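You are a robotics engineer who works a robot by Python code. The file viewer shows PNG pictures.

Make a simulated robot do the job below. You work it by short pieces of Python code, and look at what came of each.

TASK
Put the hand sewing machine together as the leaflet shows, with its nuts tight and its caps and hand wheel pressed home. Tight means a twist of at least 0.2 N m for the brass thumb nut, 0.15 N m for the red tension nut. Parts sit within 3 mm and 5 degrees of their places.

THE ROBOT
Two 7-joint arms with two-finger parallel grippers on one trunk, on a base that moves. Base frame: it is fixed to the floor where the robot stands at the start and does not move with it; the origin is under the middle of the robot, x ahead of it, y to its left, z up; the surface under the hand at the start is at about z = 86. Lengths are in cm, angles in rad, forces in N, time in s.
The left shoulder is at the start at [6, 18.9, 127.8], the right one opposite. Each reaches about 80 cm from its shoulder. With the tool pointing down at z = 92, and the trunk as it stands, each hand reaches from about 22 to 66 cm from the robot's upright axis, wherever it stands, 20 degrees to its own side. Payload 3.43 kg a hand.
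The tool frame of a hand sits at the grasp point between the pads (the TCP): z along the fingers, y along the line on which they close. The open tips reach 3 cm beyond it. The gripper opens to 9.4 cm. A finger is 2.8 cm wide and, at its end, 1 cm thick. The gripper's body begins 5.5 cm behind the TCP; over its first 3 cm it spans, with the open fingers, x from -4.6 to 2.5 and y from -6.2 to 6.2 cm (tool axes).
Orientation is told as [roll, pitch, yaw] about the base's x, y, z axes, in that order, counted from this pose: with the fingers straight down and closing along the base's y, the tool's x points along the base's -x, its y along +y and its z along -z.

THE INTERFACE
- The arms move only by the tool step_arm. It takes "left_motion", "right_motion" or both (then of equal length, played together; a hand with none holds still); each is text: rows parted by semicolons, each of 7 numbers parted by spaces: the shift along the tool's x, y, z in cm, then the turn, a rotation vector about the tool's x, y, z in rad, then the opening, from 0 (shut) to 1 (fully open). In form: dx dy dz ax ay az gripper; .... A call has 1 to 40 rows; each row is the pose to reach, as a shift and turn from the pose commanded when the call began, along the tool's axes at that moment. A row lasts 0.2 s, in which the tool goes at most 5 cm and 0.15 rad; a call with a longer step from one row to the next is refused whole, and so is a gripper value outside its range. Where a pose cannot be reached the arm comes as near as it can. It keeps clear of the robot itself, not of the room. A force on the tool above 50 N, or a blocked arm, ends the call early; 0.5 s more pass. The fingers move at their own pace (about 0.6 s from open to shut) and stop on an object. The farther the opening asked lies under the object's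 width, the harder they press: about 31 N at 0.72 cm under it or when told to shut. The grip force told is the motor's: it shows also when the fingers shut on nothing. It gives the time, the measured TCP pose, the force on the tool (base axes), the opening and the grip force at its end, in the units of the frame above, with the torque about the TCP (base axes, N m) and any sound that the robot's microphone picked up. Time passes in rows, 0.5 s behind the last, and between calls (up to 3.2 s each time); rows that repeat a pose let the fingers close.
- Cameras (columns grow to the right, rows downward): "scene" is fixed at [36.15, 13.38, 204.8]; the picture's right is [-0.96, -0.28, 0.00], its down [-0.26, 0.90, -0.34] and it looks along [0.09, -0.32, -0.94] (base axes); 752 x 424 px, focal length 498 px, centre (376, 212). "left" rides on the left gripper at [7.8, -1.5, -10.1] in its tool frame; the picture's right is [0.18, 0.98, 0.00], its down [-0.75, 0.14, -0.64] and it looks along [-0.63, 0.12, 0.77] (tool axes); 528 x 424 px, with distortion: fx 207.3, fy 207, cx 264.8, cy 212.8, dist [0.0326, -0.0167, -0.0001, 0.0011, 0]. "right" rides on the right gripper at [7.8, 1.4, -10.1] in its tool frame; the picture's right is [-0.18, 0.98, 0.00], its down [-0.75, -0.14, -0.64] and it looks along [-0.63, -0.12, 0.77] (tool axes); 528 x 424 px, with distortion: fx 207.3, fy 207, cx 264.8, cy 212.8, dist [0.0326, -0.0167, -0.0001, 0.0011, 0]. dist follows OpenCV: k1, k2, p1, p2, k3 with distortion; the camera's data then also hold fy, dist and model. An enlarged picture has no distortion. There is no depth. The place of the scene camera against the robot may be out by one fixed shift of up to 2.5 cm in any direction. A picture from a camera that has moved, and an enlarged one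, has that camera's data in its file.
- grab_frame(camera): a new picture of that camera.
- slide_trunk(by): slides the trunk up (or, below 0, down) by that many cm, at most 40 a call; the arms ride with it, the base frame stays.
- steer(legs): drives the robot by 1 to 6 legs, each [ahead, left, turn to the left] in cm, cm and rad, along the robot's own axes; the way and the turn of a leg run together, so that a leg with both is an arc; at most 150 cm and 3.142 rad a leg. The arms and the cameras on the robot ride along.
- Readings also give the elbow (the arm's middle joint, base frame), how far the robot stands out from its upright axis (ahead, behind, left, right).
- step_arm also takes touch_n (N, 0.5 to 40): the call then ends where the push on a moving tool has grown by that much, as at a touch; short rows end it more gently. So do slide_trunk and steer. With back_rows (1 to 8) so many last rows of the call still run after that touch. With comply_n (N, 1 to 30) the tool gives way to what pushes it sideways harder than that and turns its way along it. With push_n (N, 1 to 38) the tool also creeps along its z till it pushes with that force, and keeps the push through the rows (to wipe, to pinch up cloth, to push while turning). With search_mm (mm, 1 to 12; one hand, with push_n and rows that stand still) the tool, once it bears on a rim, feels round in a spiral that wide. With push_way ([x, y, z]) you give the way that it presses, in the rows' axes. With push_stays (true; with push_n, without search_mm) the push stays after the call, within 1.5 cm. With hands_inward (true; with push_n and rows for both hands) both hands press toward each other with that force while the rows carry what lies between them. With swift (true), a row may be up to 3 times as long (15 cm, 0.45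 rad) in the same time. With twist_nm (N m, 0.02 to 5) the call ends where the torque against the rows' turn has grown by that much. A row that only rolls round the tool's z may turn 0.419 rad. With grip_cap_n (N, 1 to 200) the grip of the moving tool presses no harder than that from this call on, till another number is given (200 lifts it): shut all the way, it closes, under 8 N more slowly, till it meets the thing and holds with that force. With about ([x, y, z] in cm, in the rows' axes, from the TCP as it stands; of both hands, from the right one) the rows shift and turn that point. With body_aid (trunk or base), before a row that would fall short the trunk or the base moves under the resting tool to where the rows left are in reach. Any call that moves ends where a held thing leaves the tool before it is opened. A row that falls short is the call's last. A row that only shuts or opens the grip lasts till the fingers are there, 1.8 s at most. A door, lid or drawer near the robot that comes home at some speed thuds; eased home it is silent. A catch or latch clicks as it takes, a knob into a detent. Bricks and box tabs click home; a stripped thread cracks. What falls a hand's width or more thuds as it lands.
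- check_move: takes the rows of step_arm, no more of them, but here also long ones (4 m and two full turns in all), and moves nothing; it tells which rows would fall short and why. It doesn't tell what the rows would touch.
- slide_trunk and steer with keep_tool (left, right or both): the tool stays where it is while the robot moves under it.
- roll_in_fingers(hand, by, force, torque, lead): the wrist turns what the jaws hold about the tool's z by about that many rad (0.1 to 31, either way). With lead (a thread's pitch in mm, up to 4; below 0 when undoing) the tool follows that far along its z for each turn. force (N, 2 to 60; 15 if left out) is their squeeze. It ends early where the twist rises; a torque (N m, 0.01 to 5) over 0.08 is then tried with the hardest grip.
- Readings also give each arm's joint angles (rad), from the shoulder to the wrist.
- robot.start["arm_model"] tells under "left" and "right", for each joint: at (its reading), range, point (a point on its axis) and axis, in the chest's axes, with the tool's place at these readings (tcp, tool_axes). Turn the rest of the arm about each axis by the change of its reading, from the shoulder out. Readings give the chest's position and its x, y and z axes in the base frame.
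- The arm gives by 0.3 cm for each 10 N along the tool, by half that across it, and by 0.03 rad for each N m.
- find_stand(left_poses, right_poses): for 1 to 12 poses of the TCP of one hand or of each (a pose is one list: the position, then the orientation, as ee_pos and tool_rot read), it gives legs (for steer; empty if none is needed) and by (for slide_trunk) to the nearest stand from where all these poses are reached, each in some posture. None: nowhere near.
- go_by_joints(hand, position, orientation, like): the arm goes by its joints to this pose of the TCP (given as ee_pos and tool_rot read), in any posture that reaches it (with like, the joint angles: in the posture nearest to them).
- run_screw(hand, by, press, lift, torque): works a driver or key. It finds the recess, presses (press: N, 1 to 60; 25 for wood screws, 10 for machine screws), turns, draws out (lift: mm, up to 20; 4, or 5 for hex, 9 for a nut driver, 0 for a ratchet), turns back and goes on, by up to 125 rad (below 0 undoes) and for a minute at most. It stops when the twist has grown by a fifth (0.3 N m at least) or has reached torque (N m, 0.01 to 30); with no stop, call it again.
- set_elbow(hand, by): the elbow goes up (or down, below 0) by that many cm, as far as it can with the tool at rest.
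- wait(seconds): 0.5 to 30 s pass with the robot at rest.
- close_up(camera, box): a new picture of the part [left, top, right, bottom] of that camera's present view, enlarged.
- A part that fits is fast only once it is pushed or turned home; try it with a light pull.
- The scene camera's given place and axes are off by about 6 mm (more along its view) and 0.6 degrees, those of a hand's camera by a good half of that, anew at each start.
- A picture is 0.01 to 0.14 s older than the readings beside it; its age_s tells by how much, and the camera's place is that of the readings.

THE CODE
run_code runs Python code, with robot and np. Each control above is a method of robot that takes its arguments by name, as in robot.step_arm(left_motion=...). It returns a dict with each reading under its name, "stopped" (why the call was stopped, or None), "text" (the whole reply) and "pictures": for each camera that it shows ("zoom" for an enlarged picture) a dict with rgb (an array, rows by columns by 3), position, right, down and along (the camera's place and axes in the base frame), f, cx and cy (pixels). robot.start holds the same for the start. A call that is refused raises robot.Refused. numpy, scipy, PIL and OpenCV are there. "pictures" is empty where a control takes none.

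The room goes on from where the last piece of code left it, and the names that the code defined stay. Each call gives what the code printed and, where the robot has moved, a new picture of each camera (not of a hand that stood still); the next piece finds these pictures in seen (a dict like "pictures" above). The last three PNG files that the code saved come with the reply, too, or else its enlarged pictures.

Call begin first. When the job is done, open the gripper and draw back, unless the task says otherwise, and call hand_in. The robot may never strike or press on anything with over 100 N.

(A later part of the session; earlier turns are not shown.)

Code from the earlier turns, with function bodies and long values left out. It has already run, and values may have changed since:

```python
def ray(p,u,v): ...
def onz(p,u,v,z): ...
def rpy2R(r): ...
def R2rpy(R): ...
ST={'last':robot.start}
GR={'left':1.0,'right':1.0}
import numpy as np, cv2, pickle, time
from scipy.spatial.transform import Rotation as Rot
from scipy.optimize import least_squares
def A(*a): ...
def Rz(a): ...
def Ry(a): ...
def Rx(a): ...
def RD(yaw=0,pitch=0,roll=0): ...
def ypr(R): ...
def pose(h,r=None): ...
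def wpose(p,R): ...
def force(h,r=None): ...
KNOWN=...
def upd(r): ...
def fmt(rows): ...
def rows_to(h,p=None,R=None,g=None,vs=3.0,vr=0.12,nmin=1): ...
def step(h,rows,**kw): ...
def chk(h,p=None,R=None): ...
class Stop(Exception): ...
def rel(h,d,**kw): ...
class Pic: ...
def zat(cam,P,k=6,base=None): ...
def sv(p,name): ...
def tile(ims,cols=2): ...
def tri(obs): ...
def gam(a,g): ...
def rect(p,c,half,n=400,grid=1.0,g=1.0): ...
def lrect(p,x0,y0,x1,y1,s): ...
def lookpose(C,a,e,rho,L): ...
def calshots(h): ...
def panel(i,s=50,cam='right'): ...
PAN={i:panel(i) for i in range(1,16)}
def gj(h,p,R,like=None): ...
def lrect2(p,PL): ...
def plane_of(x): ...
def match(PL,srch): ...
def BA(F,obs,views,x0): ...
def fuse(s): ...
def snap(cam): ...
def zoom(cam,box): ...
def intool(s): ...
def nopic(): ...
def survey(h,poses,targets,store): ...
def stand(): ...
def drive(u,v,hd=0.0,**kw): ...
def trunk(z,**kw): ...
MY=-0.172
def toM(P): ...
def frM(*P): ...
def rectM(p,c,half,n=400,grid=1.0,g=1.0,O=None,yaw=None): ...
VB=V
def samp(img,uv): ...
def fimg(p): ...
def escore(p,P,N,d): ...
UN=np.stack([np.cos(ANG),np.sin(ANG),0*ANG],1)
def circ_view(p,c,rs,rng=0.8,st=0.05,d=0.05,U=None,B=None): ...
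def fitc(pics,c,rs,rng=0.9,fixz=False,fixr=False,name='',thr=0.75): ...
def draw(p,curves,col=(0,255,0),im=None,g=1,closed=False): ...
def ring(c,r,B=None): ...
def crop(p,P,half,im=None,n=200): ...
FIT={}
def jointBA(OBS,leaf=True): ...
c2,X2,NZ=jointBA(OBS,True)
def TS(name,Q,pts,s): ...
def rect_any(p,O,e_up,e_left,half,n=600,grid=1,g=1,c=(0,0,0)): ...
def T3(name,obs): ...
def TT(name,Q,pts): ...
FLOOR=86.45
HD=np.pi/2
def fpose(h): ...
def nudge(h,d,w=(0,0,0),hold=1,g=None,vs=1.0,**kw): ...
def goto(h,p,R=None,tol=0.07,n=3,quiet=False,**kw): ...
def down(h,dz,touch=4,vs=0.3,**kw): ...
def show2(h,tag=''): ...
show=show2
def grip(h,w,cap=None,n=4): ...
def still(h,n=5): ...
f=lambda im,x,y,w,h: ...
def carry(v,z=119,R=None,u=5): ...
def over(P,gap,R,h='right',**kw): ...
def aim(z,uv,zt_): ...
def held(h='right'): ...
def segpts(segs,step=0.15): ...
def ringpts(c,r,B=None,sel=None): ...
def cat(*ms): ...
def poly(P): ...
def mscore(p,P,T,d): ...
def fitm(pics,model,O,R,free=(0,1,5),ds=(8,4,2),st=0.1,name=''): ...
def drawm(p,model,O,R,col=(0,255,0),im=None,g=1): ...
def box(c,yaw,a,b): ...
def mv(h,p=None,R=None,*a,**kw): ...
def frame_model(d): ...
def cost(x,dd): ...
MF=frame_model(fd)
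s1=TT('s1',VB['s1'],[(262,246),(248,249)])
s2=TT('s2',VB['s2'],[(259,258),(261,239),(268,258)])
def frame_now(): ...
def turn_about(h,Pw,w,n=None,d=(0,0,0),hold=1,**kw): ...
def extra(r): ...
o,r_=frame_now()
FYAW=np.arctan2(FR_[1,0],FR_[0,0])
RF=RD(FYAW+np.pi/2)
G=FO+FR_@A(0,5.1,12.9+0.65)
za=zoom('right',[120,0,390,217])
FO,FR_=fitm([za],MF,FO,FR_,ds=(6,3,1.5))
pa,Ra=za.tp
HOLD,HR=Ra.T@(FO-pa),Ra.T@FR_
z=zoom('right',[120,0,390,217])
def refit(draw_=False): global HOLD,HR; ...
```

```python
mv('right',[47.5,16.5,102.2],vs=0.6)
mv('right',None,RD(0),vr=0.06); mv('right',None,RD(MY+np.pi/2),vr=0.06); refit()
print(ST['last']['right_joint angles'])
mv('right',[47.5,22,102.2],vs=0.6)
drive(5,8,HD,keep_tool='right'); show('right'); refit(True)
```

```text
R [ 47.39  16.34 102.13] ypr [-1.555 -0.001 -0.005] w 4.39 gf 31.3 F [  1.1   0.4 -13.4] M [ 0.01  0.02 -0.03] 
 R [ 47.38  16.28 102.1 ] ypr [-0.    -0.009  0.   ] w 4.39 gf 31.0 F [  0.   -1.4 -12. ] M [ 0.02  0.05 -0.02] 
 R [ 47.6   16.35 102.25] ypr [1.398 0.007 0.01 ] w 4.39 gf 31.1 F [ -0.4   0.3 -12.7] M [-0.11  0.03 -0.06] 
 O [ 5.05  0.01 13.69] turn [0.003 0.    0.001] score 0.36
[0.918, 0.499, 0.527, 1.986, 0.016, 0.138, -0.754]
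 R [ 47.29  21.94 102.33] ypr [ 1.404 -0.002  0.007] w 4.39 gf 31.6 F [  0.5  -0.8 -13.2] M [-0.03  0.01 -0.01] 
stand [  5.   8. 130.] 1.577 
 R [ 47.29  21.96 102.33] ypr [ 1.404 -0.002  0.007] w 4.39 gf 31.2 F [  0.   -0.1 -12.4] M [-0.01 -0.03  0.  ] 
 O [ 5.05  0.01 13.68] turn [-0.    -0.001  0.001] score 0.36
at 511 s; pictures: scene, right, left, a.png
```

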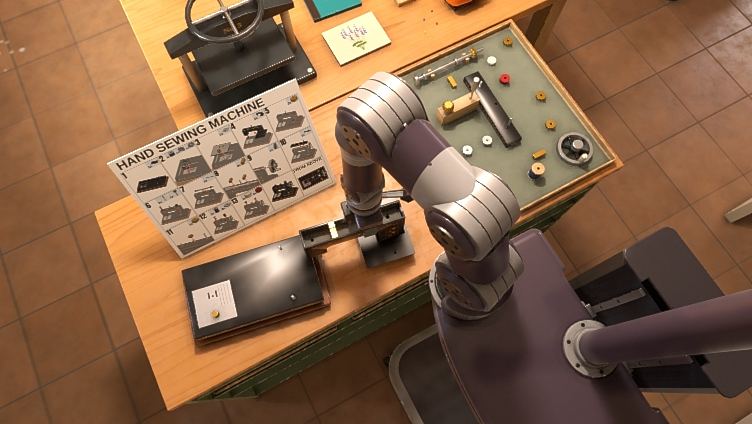

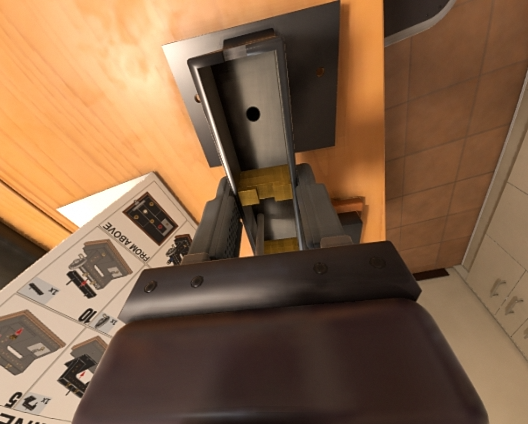

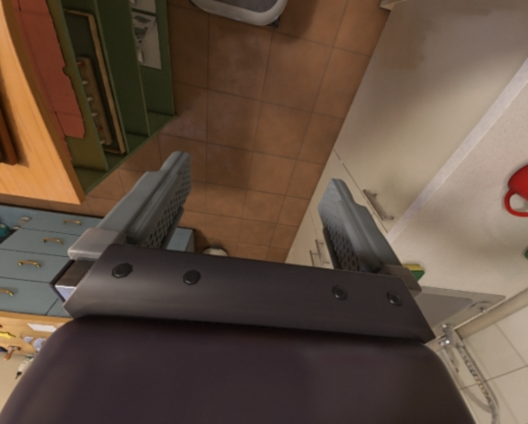

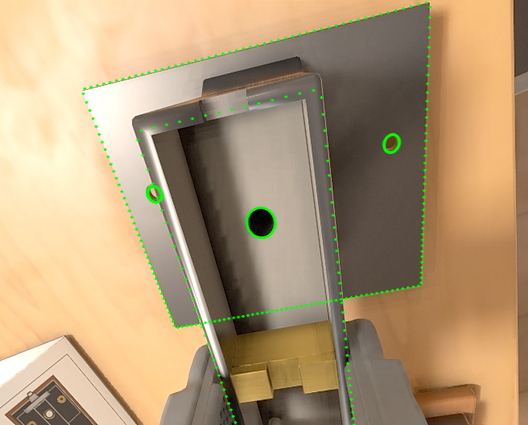

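```python
mv('right',[47.3,21.5,109.2],vs=0.7)
SM=A(47.29,42.545,93.1); RFP=Rz(MY)@HR.T; print(ypr(RFP))
tgt=SM+A(0,0,2.4)-RFP@HOLD
mv('right',tgt,RFP,vs=0.8); refit(); RFP=Rz(MY)@HR.T
over(SM,0.5,RFP,vs=0.3,tol=0.06)
o,r_=frame_now(); hs=[o+r_@A(sx*5.97,0,0.75) for sx in(-1,1)]; print(hs,s1,s2)
zs=[zat('right',hh,6) for hh in hs]
sv(tile([draw(z,[ring(s,0.2)],g=0.7) for z,s in zip(zs,(s1,s2))]),'a.png')
```

```text
R [ 47.26  21.5  109.14] ypr [ 1.404 -0.004  0.007] w 4.39 gf 31.7 F [ -0.6  -0.1 -13. ] M [0.01 0.02 0.  ] 
[ 1.401 -0.003  0.001]
 R [ 48.13  47.53 109.16] ypr [ 1.401 -0.003 -0.002] w 4.39 gf 31.1 F [ -0.4  -0.2 -13. ] M [-0.01  0.01  0.02] 
 O [ 5.06  0.01 13.74] turn [0.003 0.001 0.   ] score 0.35
goto [ 48.22  47.47 107.38] err [-0.02 -0.02 -0.02] [ 0.001 -0.003 -0.002]
[array([41.388, 43.559, 94.398]), array([53.155, 41.538, 94.361])] [41.407 43.552 93.047] [53.17  41.538 93.178]
at 522 s; pictures: scene, right, a.png
```

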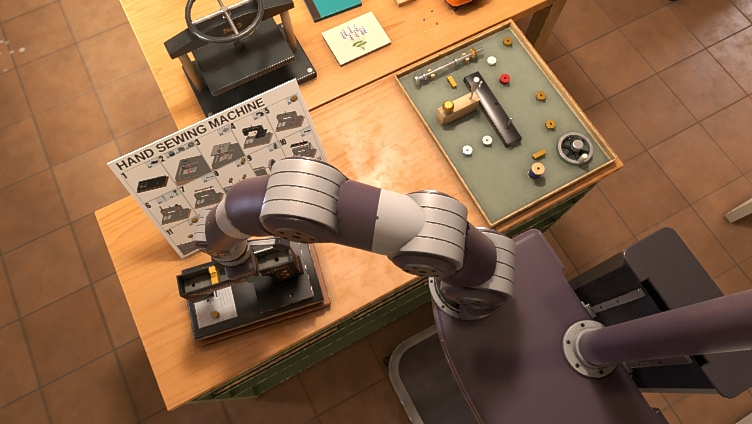

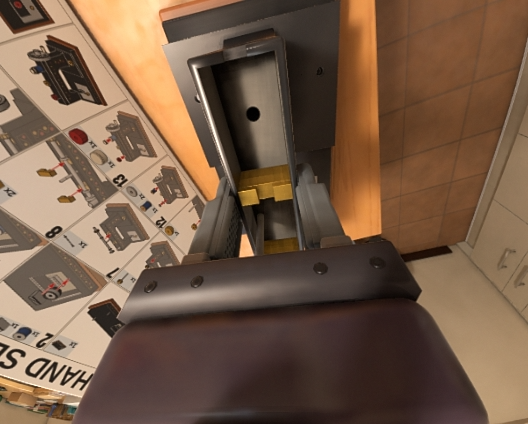

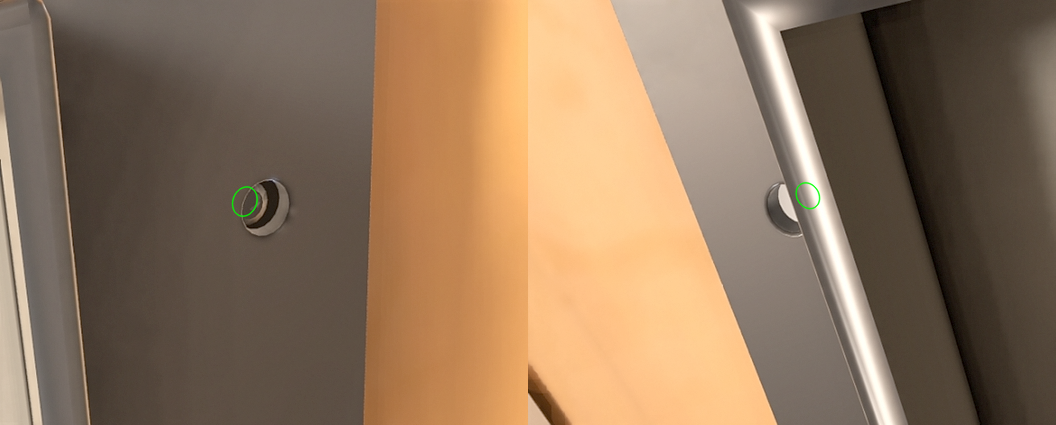

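```python
st=down('right',3.0,touch=6,vs=0.08)
o,r_=frame_now(); print(o,r_[:,2]); hs=[o+r_@A(sx*5.97,0,0.75) for sx in(-1,1)]
zs=[zat('right',hh,6) for hh in hs]
sv(tile([draw(z,[ring(s,0.2)],g=0.7) for z,s in zip(zs,(s1,s2))]),'a.png')
```

```text
> stopped in row 38 (right hand): touch
 R [ 48.22  47.36 104.63] ypr [ 1.399 -0.003  0.001] w 4.39 gf 31.0 F [ -0.5   0.5 -11.2] M [ 0.03 -0.04 -0.04] STOPPED
[47.309 42.474 90.864] [-0.003  0.002  1.   ]
at 530 s; pictures: scene, right, a.png
```

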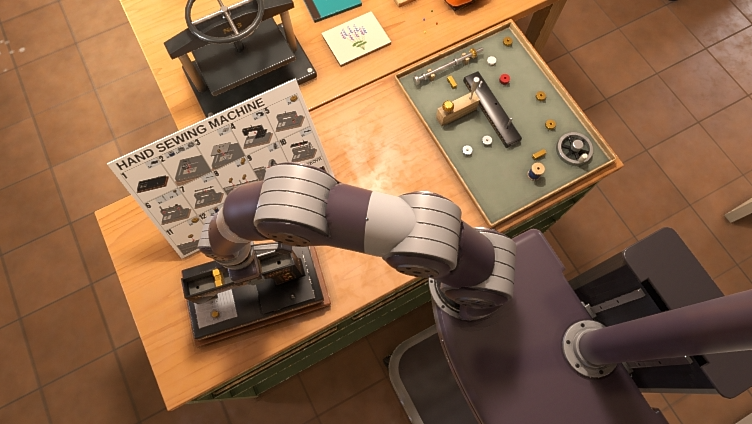

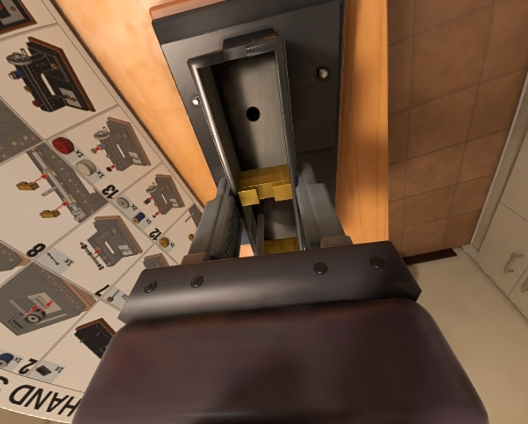

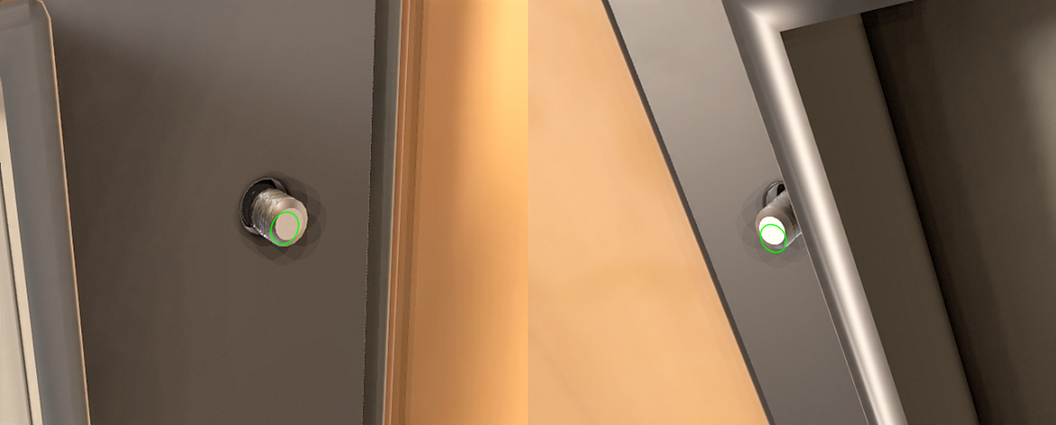

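```python
nudge('right',Rz(MY)@A(0,0.06,0))
for i in range(7):
    F,M=still('right',4); print(F.round(1),M.round(2))
    if F[2]>-3: break
    nudge('right',[0,0,-0.12],vs=0.04)
grip('right',6.4,n=4)
nudge('right',[0,0,9],vs=1.0); grip('right',9.4,n=2)
FO=A(47.29,42.545,91.0); FR_=Rz(MY)
VM={}
TGM={'all':(FO+FR_@A(0,6,9),1.6),'s1':(s1,6),'s2':(s2,6),'nh':(FO+FR_@A(0,17.3,10.1),5),'ph':(FO+FR_@A(0,0,10.1),5),'b1':(FO+FR_@A(0,5,12.5),5),'b2':(FO+FR_@A(0,13,12.5),5),'st':(FO+FR_@A(1.15,8.26,16.4),6)}
survey('right',[([48.5,49,115],RD(1.4)),([50,58,115],RD(1.4)),([51,45,115],RD(MY)),([53,56,115],RD(MY)),([44,48,114],RD(MY)),([47,44,115],RD(-1.5))],TGM,VM)
FO,FR_=fitm(VM['all'],MF,FO,FR_,free=range(6),ds=(5,2.5,1.5)); print(Rot.from_matrix(FR_).as_rotvec(),{k:len(v) for k,v in VM.items()})
sv(tile([drawm(p,MF,FO,FR_,g=0.6) for p in VM['all']],3),'a.png')
```

```text
[ -0.4  -0.6 -12.4] [ 0.    0.   -0.05]
[-2.2  0.3 -8.2] [ 0.08 -0.25 -0.03]
[ 0.3 -0.1 -4.6] [ 0.08 -0.23 -0.16]
[ 0.1 -0.2 -0.9] [-0.07 -0.26 -0.11]
grip R [ 48.14  47.52 104.73] ypr [ 1.396 -0.002  0.003] w 6.38 gf 0.0 F [-0.2  0.4 -0.4] M [-0.02  0.01  0.02] 
grip R [ 48.34  47.43 113.29] ypr [ 1.401 -0.003  0.006] w 9.39 gf 0.1 F [-0.3  0.4  0.1] M [ 0.04 -0.01  0.  ] 
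Traceback (most recent call last):
  File "code80", line 12, in <module>
    survey('right',[([48.5,49,115],RD(1.4)),([50,58,115],RD(1.4)),([51,45,115],RD(MY)),([53,56,115],RD(MY)),([44,48,114],RD(MY)),([47,44,115],RD(-1.5))],TGM,VM)
    ~~~~~~^^^^^^^^^^^^^^^^^^^^^^^^^^^^^^^^^^^^^^^^^^^^^^^^^^^^^^^^^^^^^^^^^^^^^^^^^^^^^^^^^^^^^^^^^^^^^^^^^^^^^^^^^^^^^^^^^^^^^^^^^^^^^^^^^^^^^^^^^^^^^^^^^^^^^^
  File "code22", line 5, in survey
    mv(h,p_,R_,hold=2,quiet=True); b=snap(h)
    ~~^^^^^^^^^^^^^^^^^^^^^^^^^^^
  File "code67", line 8, in mv
    if not c.startswith('every'): raise Stop(c)
                                  ^^^^^^^^^^^^^
Stop: right hand would fall short: row 3 (row 3: joint 6 at its end (1 is at the shoulder); short by 0.7 cm and 0.0 rad; the last pose is in reach with the trunk moved by 5.0 cm; with body_aid the robot looks for a place from which the rows are in reach)
at 549 s; pictures: scene, right, 1078_zoom.png, 1079_zoom.png, 1080_zoom.png
```

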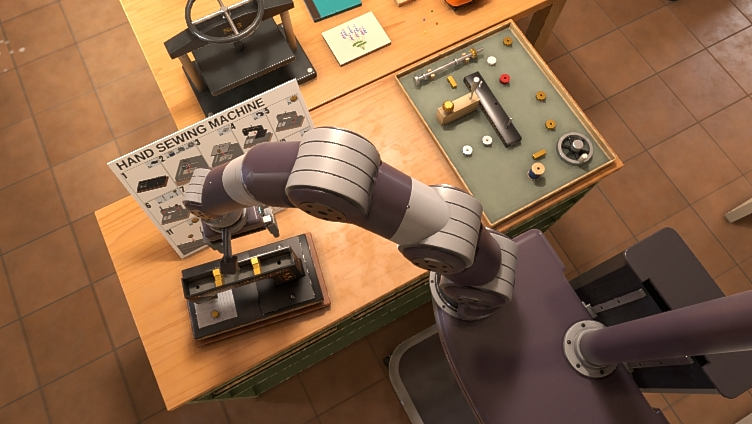

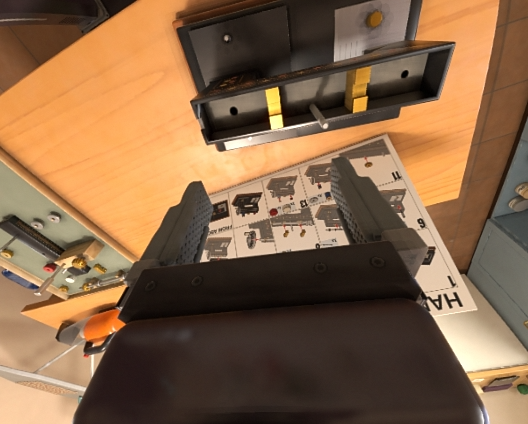

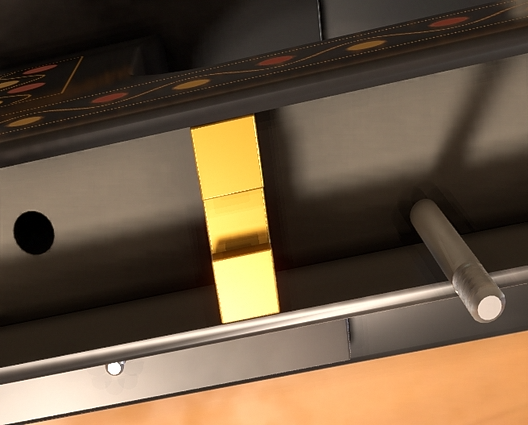

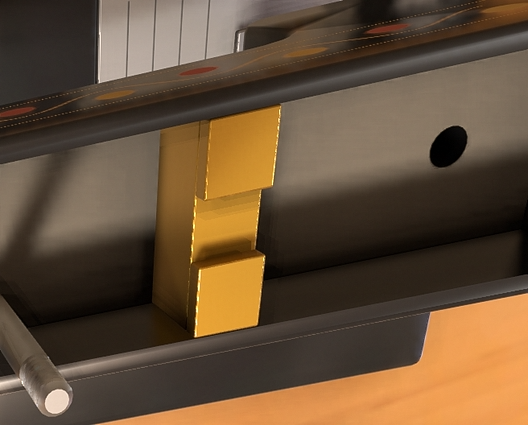

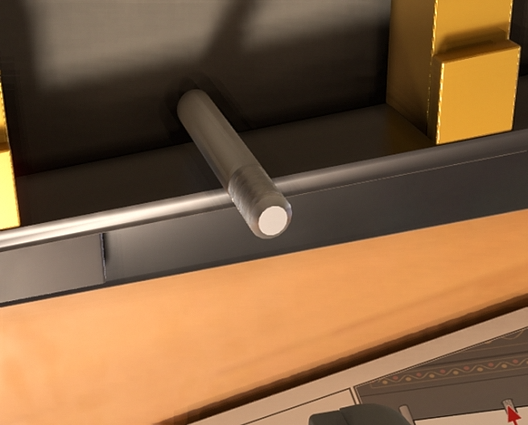

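```python
mv('right',[51,40,118],RD(MY),quiet=True); drive(5,16,HD)
survey('right',[([53,56,115],RD(MY)),([42,48,114],RD(MY)),([49,44,115],RD(-1.3))],TGM,VM)
FO,FR_=fitm(VM['all'],MF,FO,FR_,free=range(6),ds=(5,2.5,1.5)); print(Rot.from_matrix(FR_).as_rotvec(),{k:len(v) for k,v in VM.items()})
sv(tile([drawm(p,MF,FO,FR_,g=0.6) for p in VM['all']],3),'a.png')
x,ps,off=fitc(VM['s1'],s1,(0.2,),rng=0.3,name='s1'); S1=x[:3]
x,ps,off=fitc(VM['s2']+VB['s2'],s2,(0.2,),rng=0.3,name='s2'); S2=x[:3]
x,ps,off=fitc(VM['st'],TGM['st'][0],(0.2,),rng=0.3,name='st'); ST3=x[:3]
x,ps,off=fitc(VM['nh'],TGM['nh'][0],(0.33,),rng=0.3,name='nh'); NH=x[:3]
x,ps,off=fitc(VM['ph'],TGM['ph'][0],(0.42,),rng=0.3,name='ph'); PH=x[:3]
for P in (S1,S2,ST3,NH,PH): print((FR_.T@(P-FO)).round(2))
```

```text
stand [  4.9  16.  129.9] 1.577 
 O [47.38 42.54 91.  ] turn [-0.007 -0.004 -0.003] score 0.42
[-0.007 -0.004 -0.175] {'all': 6, 's1': 5, 's2': 5, 'nh': 5, 'ph': 5, 'b1': 5, 'b2': 5, 'st': 6, 'base': 6}
s1 [41.4  43.62 93.38  0.24] views [0, 1, 2, 3, 4] score 0.52 spread [0.05 0.07]
s2 [53.18 41.57 93.27  0.2 ] views [0, 1, 2, 4, 5, 6, 7] score 0.51 spread [0.07 0.05]
st [ 49.98  50.64 107.42   0.2 ] views [0, 1, 2, 3, 4, 5] score 0.57 spread [0.05 0.05]
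nh [ 50.37  59.65 101.06   0.33] views [0, 1, 2, 3] score 0.70 spread [0.05 0.04]
ph [ 47.38  42.62 101.07   0.43] views [0, 1, 2, 3, 4] score 0.65 spread [0.06 0.04]
[-6.07  0.01  2.41]
[5.89 0.04 2.24]
[ 1.23  8.31 16.47]
[ 0.02 17.31 10.18]
[ 0.03  0.01 10.07]
at 557 s; pictures: scene, right, left, a.png
```

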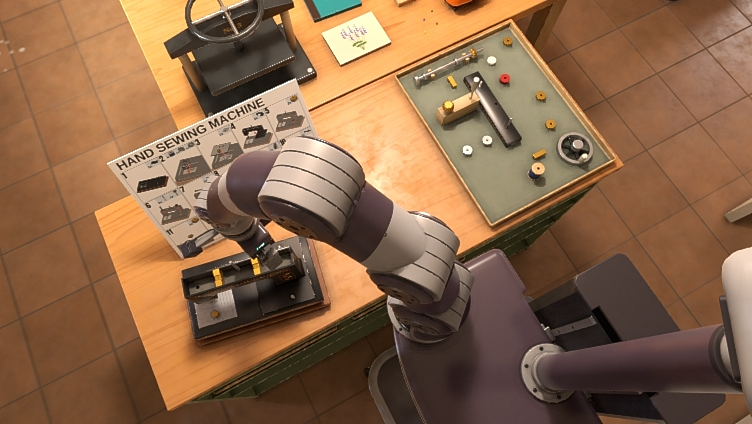

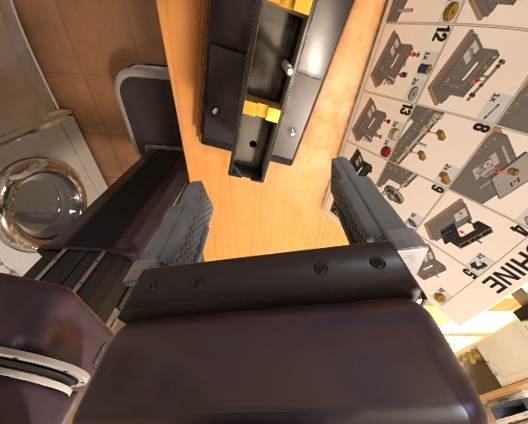

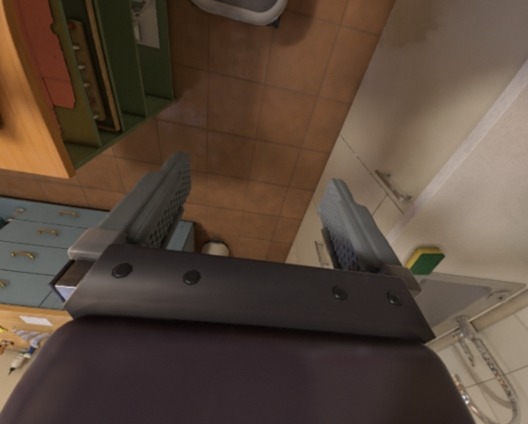

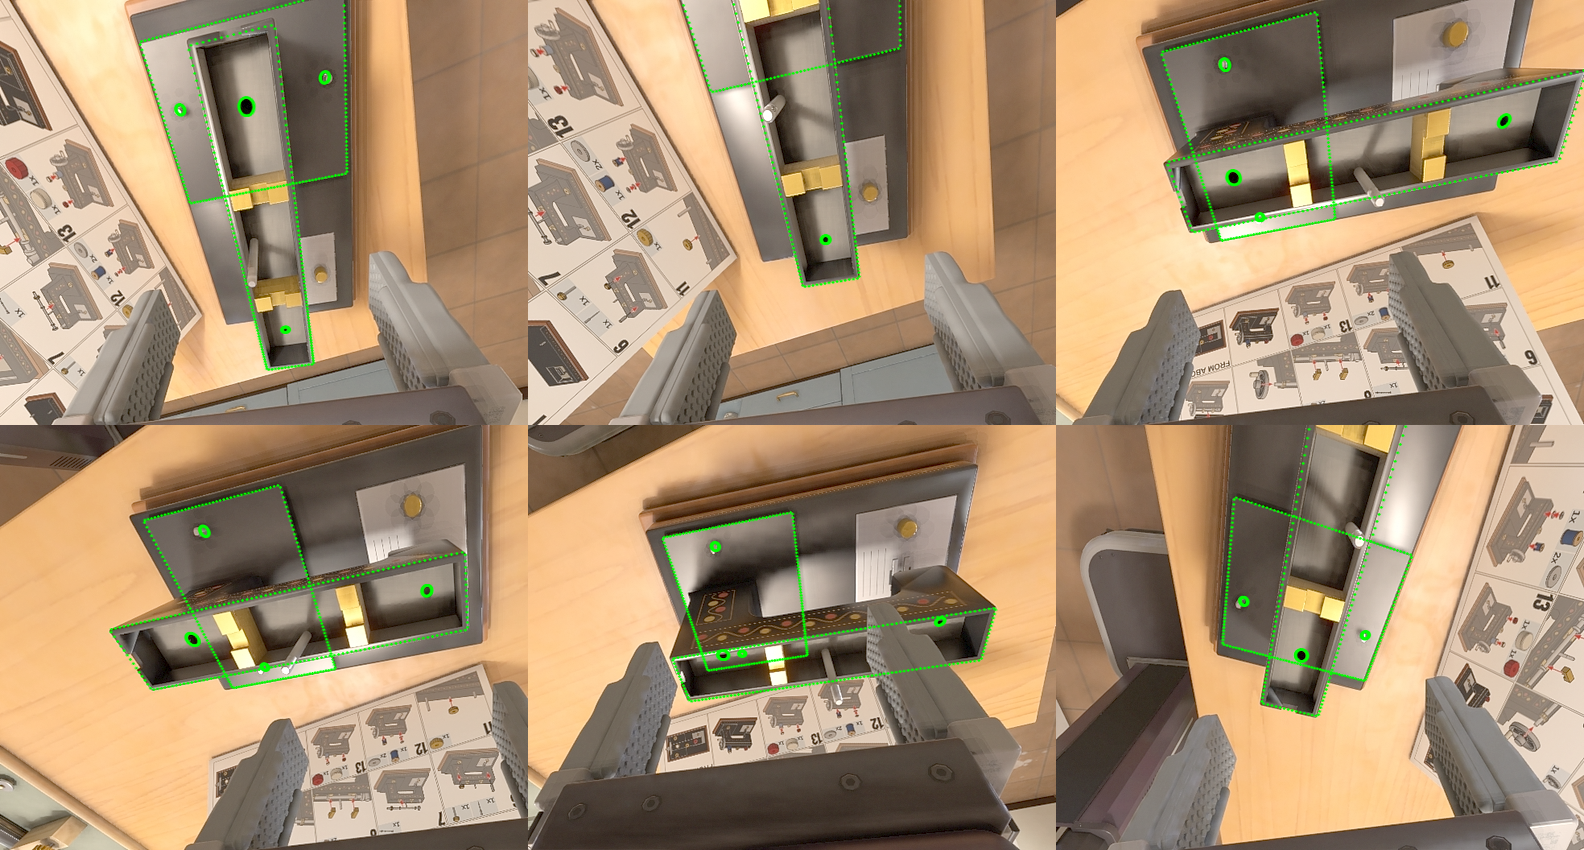

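```python
FO=A(47.36,42.58,91.0); FR_=Rz(-0.175); S1[2]=S2[2]=93.28
carry(-58,R=RD(0))
NUT={k:X2[k].copy() for k in('nA','nB','nC')}; ims=[]
for k,P in NUT.items():
    if k=='nC': drive(6,-50,HD)
    goto('right',P+A(-3,0,9) if k!='nA' else P+A(-3,0,11),RD(0,-0.25),quiet=True)
    z=zat('right',P,6); x,ps,off=fitc([z]+FIT[k][1],P,(1.22,0.32),rng=0.3,name=k); NUT[k]=x[:3]
    ims.append(crop(z,P-A(0,0,.5),1.9,gam(z.rgb,0.8),n=400)); mv('right',P+A(-3,0,17),quiet=True)
sv(tile(ims,3),'a.png')
sv(tile([cv2.resize(PAN[5][0:110,230:446],None,fx=2.5,fy=2.5,interpolation=cv2.INTER_CUBIC),cv2.resize(PAN[11][45:155,205:421],None,fx=2.5,fy=2.5,interpolation=cv2.INTER_CUBIC)]),'b.png')
bt=intool(snap('right')); print([bt.onplane(*uv,[0,0,-5.5],[0,0,1]).round(2) for uv in((142,270),(392,241))],[bt.onplane(*uv,[2.4,0,0],[1,0,0]).round(2) for uv in((142,270),(392,241),(118,320),(422,297))])
```

```text
stand [  5.  -58.4 129.8] 1.58 
nA [ 52.51 -34.84  87.75   1.24   0.33] views [0, 1, 2, 3, 4, 5, 6] score 0.63 spread [0.03 0.05]
nB [ 60.92 -37.41  87.82   1.24   0.33] views [0, 1, 2, 3, 4, 5, 6] score 0.56 spread [0.04 0.06]
stand [  6.  -50.1 129.9] 1.58 
nC [ 80.02 -39.09  87.71   1.24   0.33] views [0, 1, 2, 3, 4, 5] score 0.59 spread [0.03 0.04]
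[array([ 2.3 , -4.78, -5.5 ]), array([ 2.28,  4.8 , -5.5 ])] [array([ 2.4 , -4.68, -5.58]), array([ 2.4 ,  4.74, -5.59]), array([ 2.4 , -4.57, -7.5 ]), array([ 2.4 ,  4.6 , -7.59])]
at 579 s; pictures: scene, right, left, a.png, b.png
```

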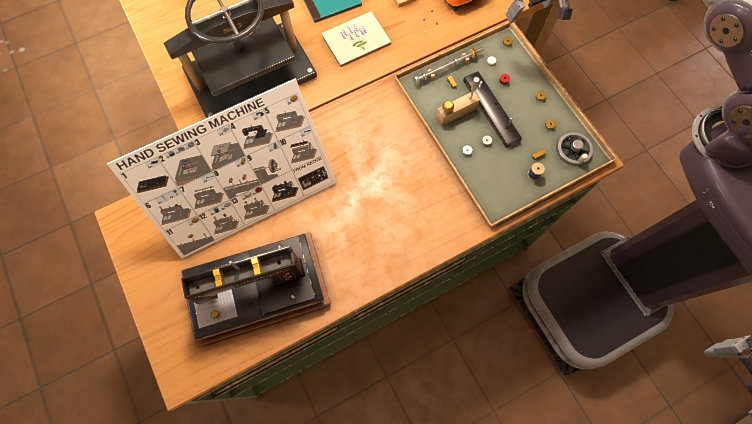

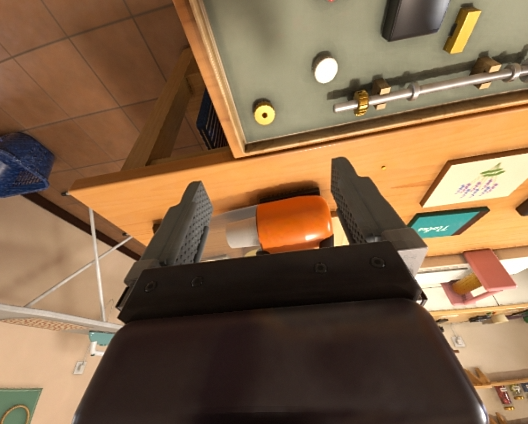

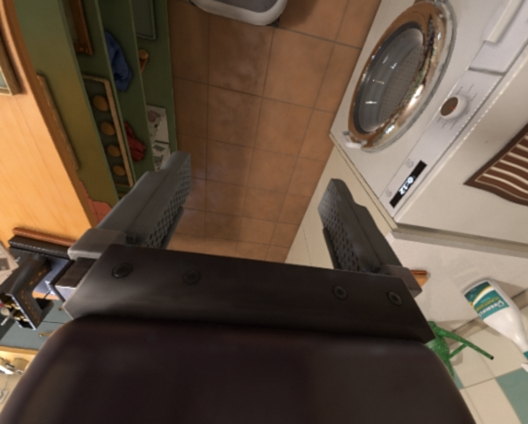

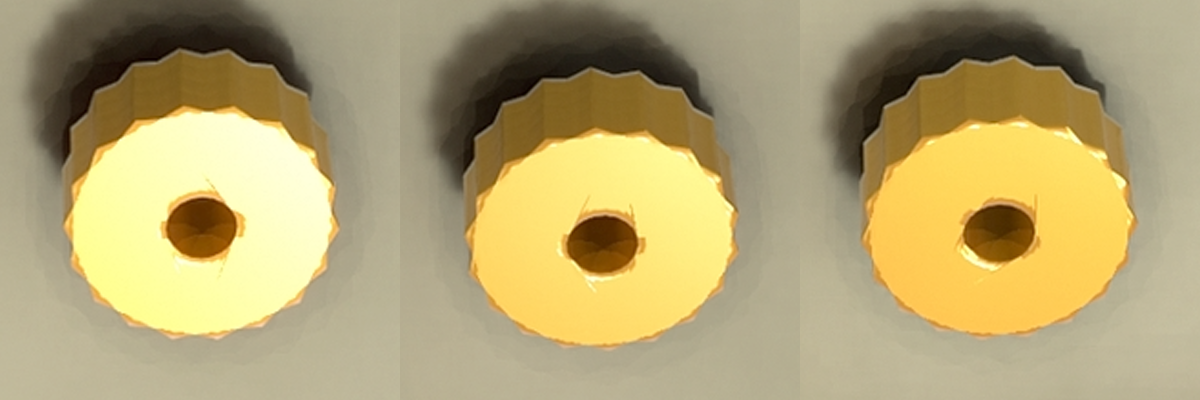

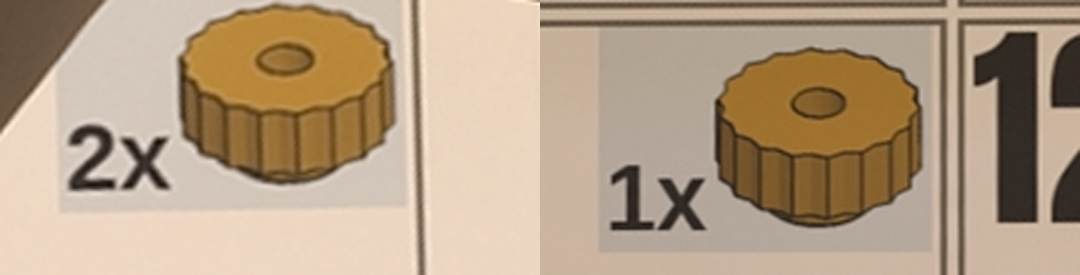

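```python
lib9=r'''
def boxpts(x0,x1,y0,y1,z0,z1,s=0.35):
    g=np.stack(np.meshgrid(*[np.linspace(a,b,max(2,int((b-a)/s)+1)) for a,b in((x0,x1),(y0,y1),(z0,z1))],indexing='ij'),-1).reshape(-1,3)
    m=(g[:,0]==x0)|(g[:,0]==x1)|(g[:,1]==y0)|(g[:,1]==y1)|(g[:,2]==z0)|(g[:,2]==z1); return g[m]
def gripper(w,h='right'):
    G={}; s=1 if h=='right' else -1; a=w/2
    G['tips']=np.r_[boxpts(-1.4,1.4,a,a+1,0.2,3,.2),boxpts(-1.4,1.4,-a-1,-a,0.2,3,.2)]
    G['fingers']=np.r_[boxpts(-1.6,1.6,a,a+1.65,-5.5,0.2),boxpts(-1.6,1.6,-a-1.65,-a,-5.5,0.2)]
    G['body']=np.r_[boxpts(-2.5,2.5,-5,5,-10,-5.5),boxpts(-4.6,0,-5,5,-10,-5.5)]
    G['wrist']=np.concatenate([UN*r+A(0,0,z) for z,r in[(-10,3.8),(-12,3.8),(-14,3.8),(-16,4),(-18,4.5),(-20.5,5),(-23,5)]])
    G['camera']=np.r_[boxpts(6.2,10.6,1.45*s-2.3,1.45*s+2.3,-13,-9.2),boxpts(3.5,6.5,-1.5,2,-14,-11.3)]
    return G
def bdist(P,b):
    lo,hi=A(b[0::2]),A(b[1::2]); q=np.maximum(lo-P,P-hi); return np.linalg.norm(np.maximum(q,0),axis=1)+np.minimum(q.max(1),0)
def clear(p,R,w,obs,O=None,Ro=None,h='right'):
    out={}
    for k,P in gripper(w,h).items():
        W=A(p)+P@R.T
        if O is not None: W=(W-O)@Ro
        d={n:bdist(W,b).min() for n,b in obs.items()}; n=min(d,key=d.get); out[k]=(n,round(float(d[n]),2))
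    return out
'''
exec(lib9); open('lib.py','a').write(lib9)
OBM=dict(pillar=(-2.45,2.45,-3.5,2.9,0,12.9),flare=(-2.45,2.45,-4.6,2.9,0,5),arm=(-2.45,2.45,-3.5,19.6,7.5,12.9),stud=(0.9,1.5,8,8.6,12,16.5),foot=(-7.6,7.6,-4.6,7.4,-5,0.75))
TAU=0.42
def nutB(tau,s=0.75,h0=0.2): return A(-1.4,0,3.0)+s*A(np.cos(tau),0,np.sin(tau))-h0*A(np.sin(tau),0,-np.cos(tau))
NB=nutB(TAU); print(NB)
for a in(-0.8,-0.7,0,0.7,0.8):
    R_=RD(np.pi-0.175+a,TAU); B=A(S1[0],S1[1],91.75); print(a,clear(B-R_@NB,R_,3.5,OBM,FO,FR_))
mv('right',[62,-35,112],RD(0),quiet=True); drive(5,-60,HD)
RN=RD(-np.pi/2,TAU); Bn=A(NUT['nA'][0],NUT['nA'][1],FLOOR)
mv('right',Bn+A(0,-1,14),RD(-np.pi/2),g=3.9/9.4,quiet=True); print(ST['last']['right_joint angles'])
HOLD=NB.copy(); over(Bn,4,RN); print(ST['last']['right_joint angles'])
z=zat('right',NUT['nA'],5); print(circ_view(z,NUT['nA'],(1.24,.33),0.3,0.02,0.03)); sv(draw(z,[ring(NUT['nA'],1.24)]),'a.png')
```

```text
[-0.797  0.     3.488]
-0.8 {'tips': ('foot', 0.2), 'fingers': ('pillar', 0.57), 'body': ('arm', 0.47), 'wrist': ('arm', 3.59), 'camera': ('pillar', 3.09)}
-0.7 {'tips': ('foot', 0.2), 'fingers': ('pillar', 0.77), 'body': ('arm', 0.88), 'wrist': ('arm', 3.96), 'camera': ('pillar', 3.05)}
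0 {'tips': ('foot', 0.2), 'fingers': ('foot', 2.73), 'body': ('arm', 4.26), 'wrist': ('pillar', 5.31), 'camera': ('pillar', 3.07)}
0.7 {'tips': ('foot', 0.2), 'fingers': ('pillar', 0.77), 'body': ('pillar', 1.16), 'wrist': ('pillar', 3.98), 'camera': ('pillar', 2.3)}
0.8 {'tips': ('foot', 0.2), 'fingers': ('pillar', 0.57), 'body': ('pillar', 0.66), 'wrist': ('pillar', 3.63), 'camera': ('pillar', 2.29)}
stand [  5.  -60.3 130. ] 1.58 
[1.012, 0.719, 0.319, 1.93, -0.019, 0.173, 2.159]
goto [ 52.55 -35.61  94.03] err [-0.04  0.07 -0.07] [-0.002 -0.    -0.002]
[1.246, 0.342, 1.452, 1.086, 1.295, 0.415, 0.66]
(array([ 52.59 , -34.884,  87.751]), np.float32(0.66685414))
at 587 s; pictures: scene, right, left, a.png
```

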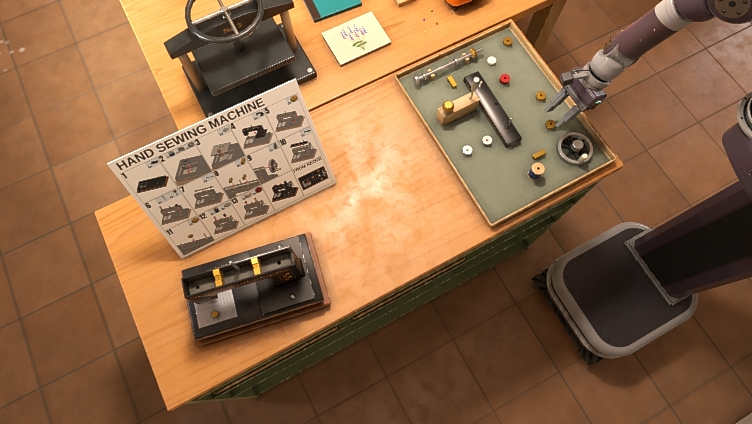

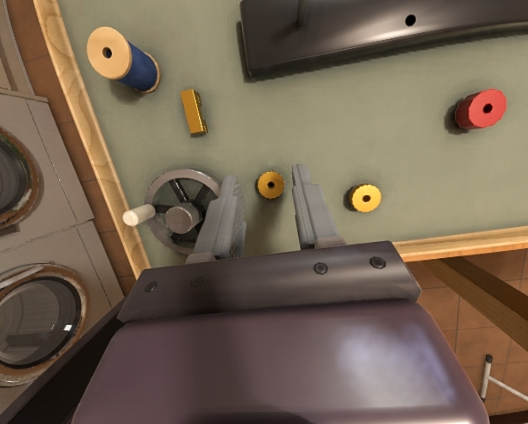

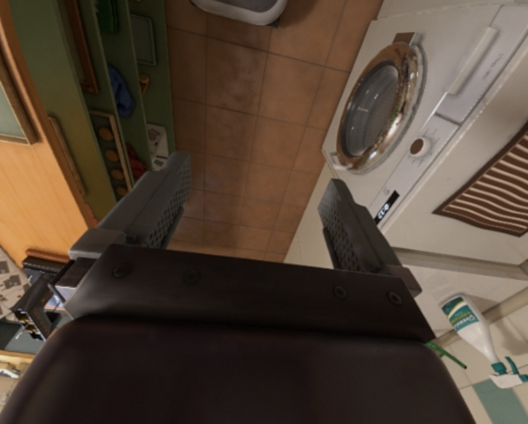

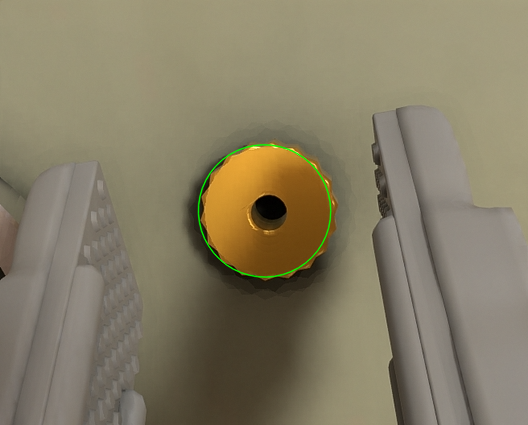

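```python
Bn=A(52.56,-34.86,FLOOR)
over(Bn,0.8,RN,vs=0.6,tol=0.06)
st=down('right',0.8,touch=3,vs=0.1)
za=zat('right',NUT['nA'],6); ca,_=circ_view(za,NUT['nA'],(1.24,.33),0.3,0.02,0.03); pa,Ra=za.tp; print('top in tool',Ra.T@(ca-pa))
grip('right',0,cap=20)
nudge('right',[0,0,3],vs=0.4); show('right')
HN=1.3; HR=Ra.T@np.eye(3); HOLD=Ra.T@(ca-A(0,0,HN)-pa)
MN=cat(ringpts((0,0,HN),1.24),ringpts((0,0,HN),.33))
p_,R_=fpose('right'); z=zat('right',p_+R_@HOLD,6); zt=intool(z)
c_,s_=circ_view(zt,HOLD+HR@A(0,0,HN),(1.24,.33),0.3,0.01,0.03,B=HR); HOLD=c_-HR@A(0,0,HN); print(HOLD,s_)
sv(tile([za,draw(zt,[ring(c_,1.24,HR),ring(HOLD,.33,HR)])]),'a.png')
```

```text
goto [ 52.66 -35.65  90.62] err [-0.1   0.1   0.14] [-0.002 -0.002 -0.002]
 R [ 52.54 -35.43  90.03] ypr [-1.567  0.417  0.004] w 3.89 gf 0.0 F [ 0.1 -0.3  0.5] M [-0.01 -0.01  0.  ] 
top in tool [-0.302 -0.052  2.319]
grip R [ 52.58 -35.6   90.06] ypr [-1.569  0.415  0.002] w 2.45 gf 18.2 F [ 1.1  0.4 -0.1] M [ 0.   -0.01 -0.01] 
 R [ 52.72 -35.61  93.07] ypr [-1.567  0.415  0.002] w 2.45 gf 18.4 F [-0.4  0.1 -0.5] M [-0.01  0.01  0.03] 
[-0.829 -0.017  3.508] 0.567718
at 597 s; pictures: scene, right, a.png
```

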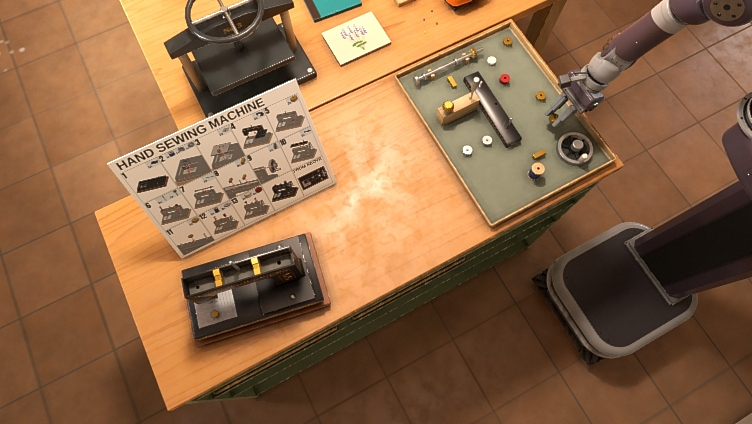

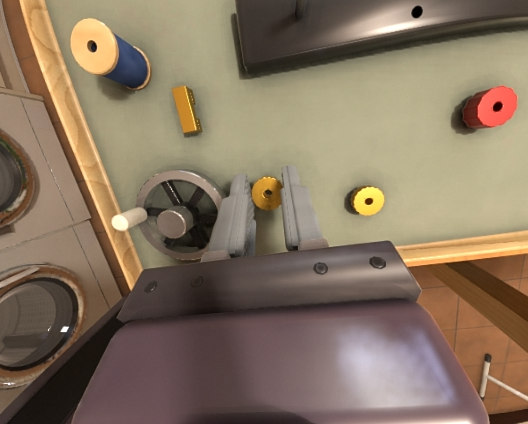

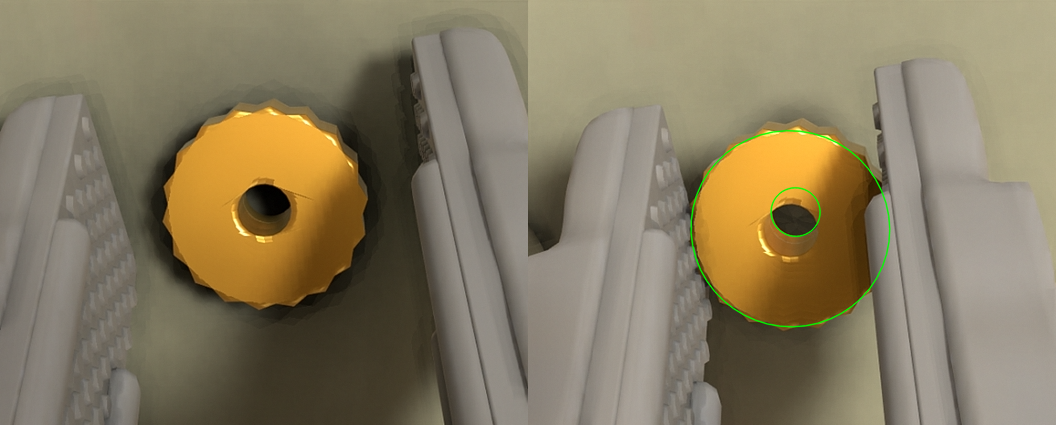

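```python
lib10=r'''
AM=robot.start['arm_model']
def fk(h,q):
    m=AM[h]; R=np.eye(3); t=np.zeros(3); pts=[]
    for i in range(7):
        a=A(m['axis'][i]); a/=np.linalg.norm(a); p=A(m['point'][i]); pts.append(R@p+t); Q=Rot.from_rotvec(a*(q[i]-m['at'][i])).as_matrix()
        t=t+R@(p-Q@p); R=R@Q
    return R@A(m['tcp'])+t,R@A(m['tool_axes']).T,A(pts)
def ik(h,p,R,q0,st=None,wq=0.02):
    c,a=st or stand(); pc=Rz(a).T@(A(p)-c); Rc=Rz(a).T@R; lo,hi=A(AM[h]['range']).T; q0=np.clip(q0,lo+0.02,hi-0.02); mid=(lo+hi)/2; hw=(hi-lo)/2
    def res(q):
        t,r,_=fk(h,q); return np.r_[t-pc,20*Rot.from_matrix(r@Rc.T).as_rotvec(),wq*(q-q0),0.05*((q-mid)/hw)**6]
    s=least_squares(res,q0,bounds=(lo,hi)); q=s.x
    return q,np.linalg.norm(s.fun[:6]),np.minimum(q-lo,hi-q).min()
'''
exec(lib10); open('lib.py','a').write(lib10)
nudge('right',[0,0,14],vs=2)
gj('right',[52,-34,119],RD(0),[0.9,0.4,0.1,1.9,0,0.75,0.6])
drive(5,-2,HD)
for v,zc in((-2,130),(4,130),(-2,136),(-8,132)):
    q=A(0.3,0.5,0.3,1.6,0,0.6,-1.5); print(v,zc)
    for a in(0.7,0,-0.7):
        R_=RD(np.pi-0.175+a,TAU); q,e,m=ik('right',A(S1[0],S1[1],92.5)-R_@HOLD,R_,q,(A(5,v,zc),HD)); print('  ',a,q.round(2),round(e,2),round(m,2))
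nopic()
```

```text
R [ 52.01 -33.98 118.96] ypr [-0.001 -0.003 -0.003] w 2.45 gf 18.0 F [-0.3 -0.7 -0.3] M [-0.03  0.01  0.  ] 
[0.962, -0.005, 0.693, 1.649, -0.007, 0.803, 0.623]
stand [  5.   -1.8 129.8] 1.58 
-2 130
   0.7 [ 0.27  0.47  1.27  0.98 -1.21  0.31 -1.22] 0.0 0.39
   0 [ 0.21  0.74  0.91  1.   -0.77  0.63 -0.94] 0.0 0.33
   -0.7 [ 0.25  1.2   0.13  1.26 -0.45  0.86 -0.59] 0.0 0.1
4 130
   0.7 [ 0.32  0.28  1.42  1.15 -1.69  0.28 -0.77] 0.0 0.24
   0 [ 0.24  0.56  1.07  1.18 -0.97  0.51 -0.74] 0.0 0.45
   -0.7 [ 0.28  0.9   0.55  1.29 -0.54  0.72 -0.51] 0.0 0.24
-2 136
   0.7 [ 0.27  0.68  1.32  0.75 -1.31  0.3  -1.12] 0.0 0.34
   0 [ 0.21  0.93  0.94  0.81 -0.8   0.61 -0.91] 0.0 0.35
   -0.7 [ 0.25  1.37  0.16  1.1  -0.46  0.83 -0.58] 0.0 0.13
-8 132
   0.7 [ 0.23  0.82  0.87  0.98 -1.07  0.34 -1.33] 0.0 0.62
   0 [ 0.18  1.13  0.42  1.   -0.68  0.7  -1.02] 0.0 0.26
   -0.7 [ 0.22  1.53 -0.22  1.12 -0.4   0.96 -0.65] 1.17 0.0
at 604 s; pictures: scene, right, left, n.png
```

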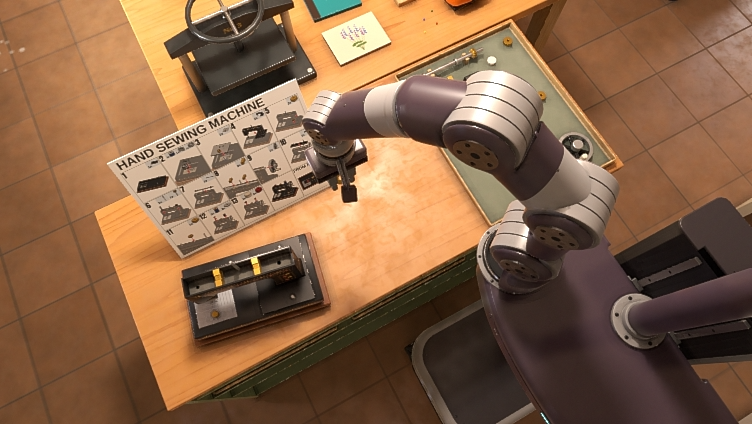

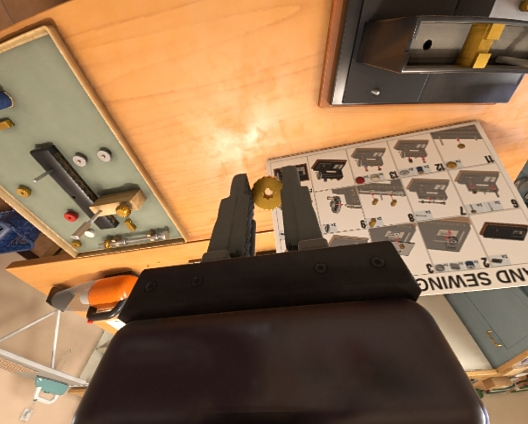

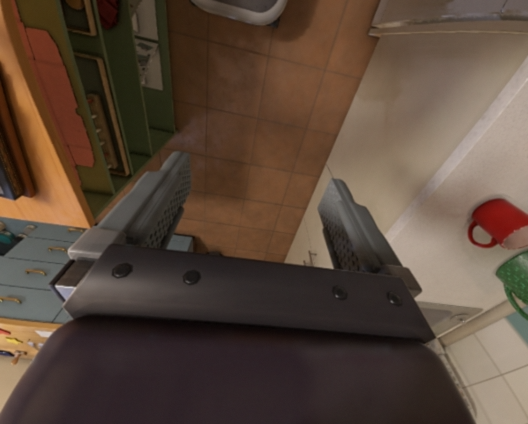

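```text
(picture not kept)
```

```python
mv('right',[42,34,119],RD(1.5),quiet=True); mv('right',[41,41,116],RD(2.97),quiet=True)
Y1=np.pi-0.175
def RNUT(y): return Rz(y-(-np.pi/2))@HR.T
print(ypr(RNUT(Y1)))
over(S1,12,RNUT(Y1),quiet=True); over(S1,3.0,RNUT(Y1)); print(ST['last']['right_joint angles'])
def swing(h,da,dz=0.0,rate=0.07,g=None,**kw):
    """turn about the vertical through the held point"""
    R_=pose(h)[1]; n=int(np.ceil(abs(da)/rate)); up=R_.T@A(0,0,1); g=GR[h] if g is None else g
    rows=[list(up*dz*i/n)+list(up*da*i/n)+[g] for i in range(1,n+1)]
    return step(h,rows,about=[float(v) for v in HOLD],**kw)
zs=[]
for da in(0.65,-0.65,-0.7,0.7):
    r=swing('right',da); held(); print(r['right_joint angles'],stand()[0][2]); zs.append(zat('right',S1,6))
sv(tile([draw(z,[ring(S1,0.2)]) for z in zs],4),'a.png')
```

```text
[2.971 0.417 0.004]
goto [40.87 43.73 99.89] err [-0.13  0.   -0.07] [ 0.002 -0.011 -0.005]
[0.23, 0.646, 0.815, 1.183, -0.75, 0.62, -0.979]
held point [41.31 43.5  96.22]
[0.281, 0.447, 1.021, 1.286, -1.241, 0.321, -1.143] 129.87
held point [41.48 43.65 96.28]
[0.23, 0.648, 0.817, 1.178, -0.742, 0.623, -0.984] 129.85
held point [41.43 43.74 96.3 ]
[0.269, 0.857, 0.642, 0.979, -0.403, 0.953, -0.679] 129.85
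held point [41.37 43.6  96.26]
[0.23, 0.654, 0.801, 1.192, -0.749, 0.62, -0.977] 129.85
at 626 s; pictures: scene, right
```

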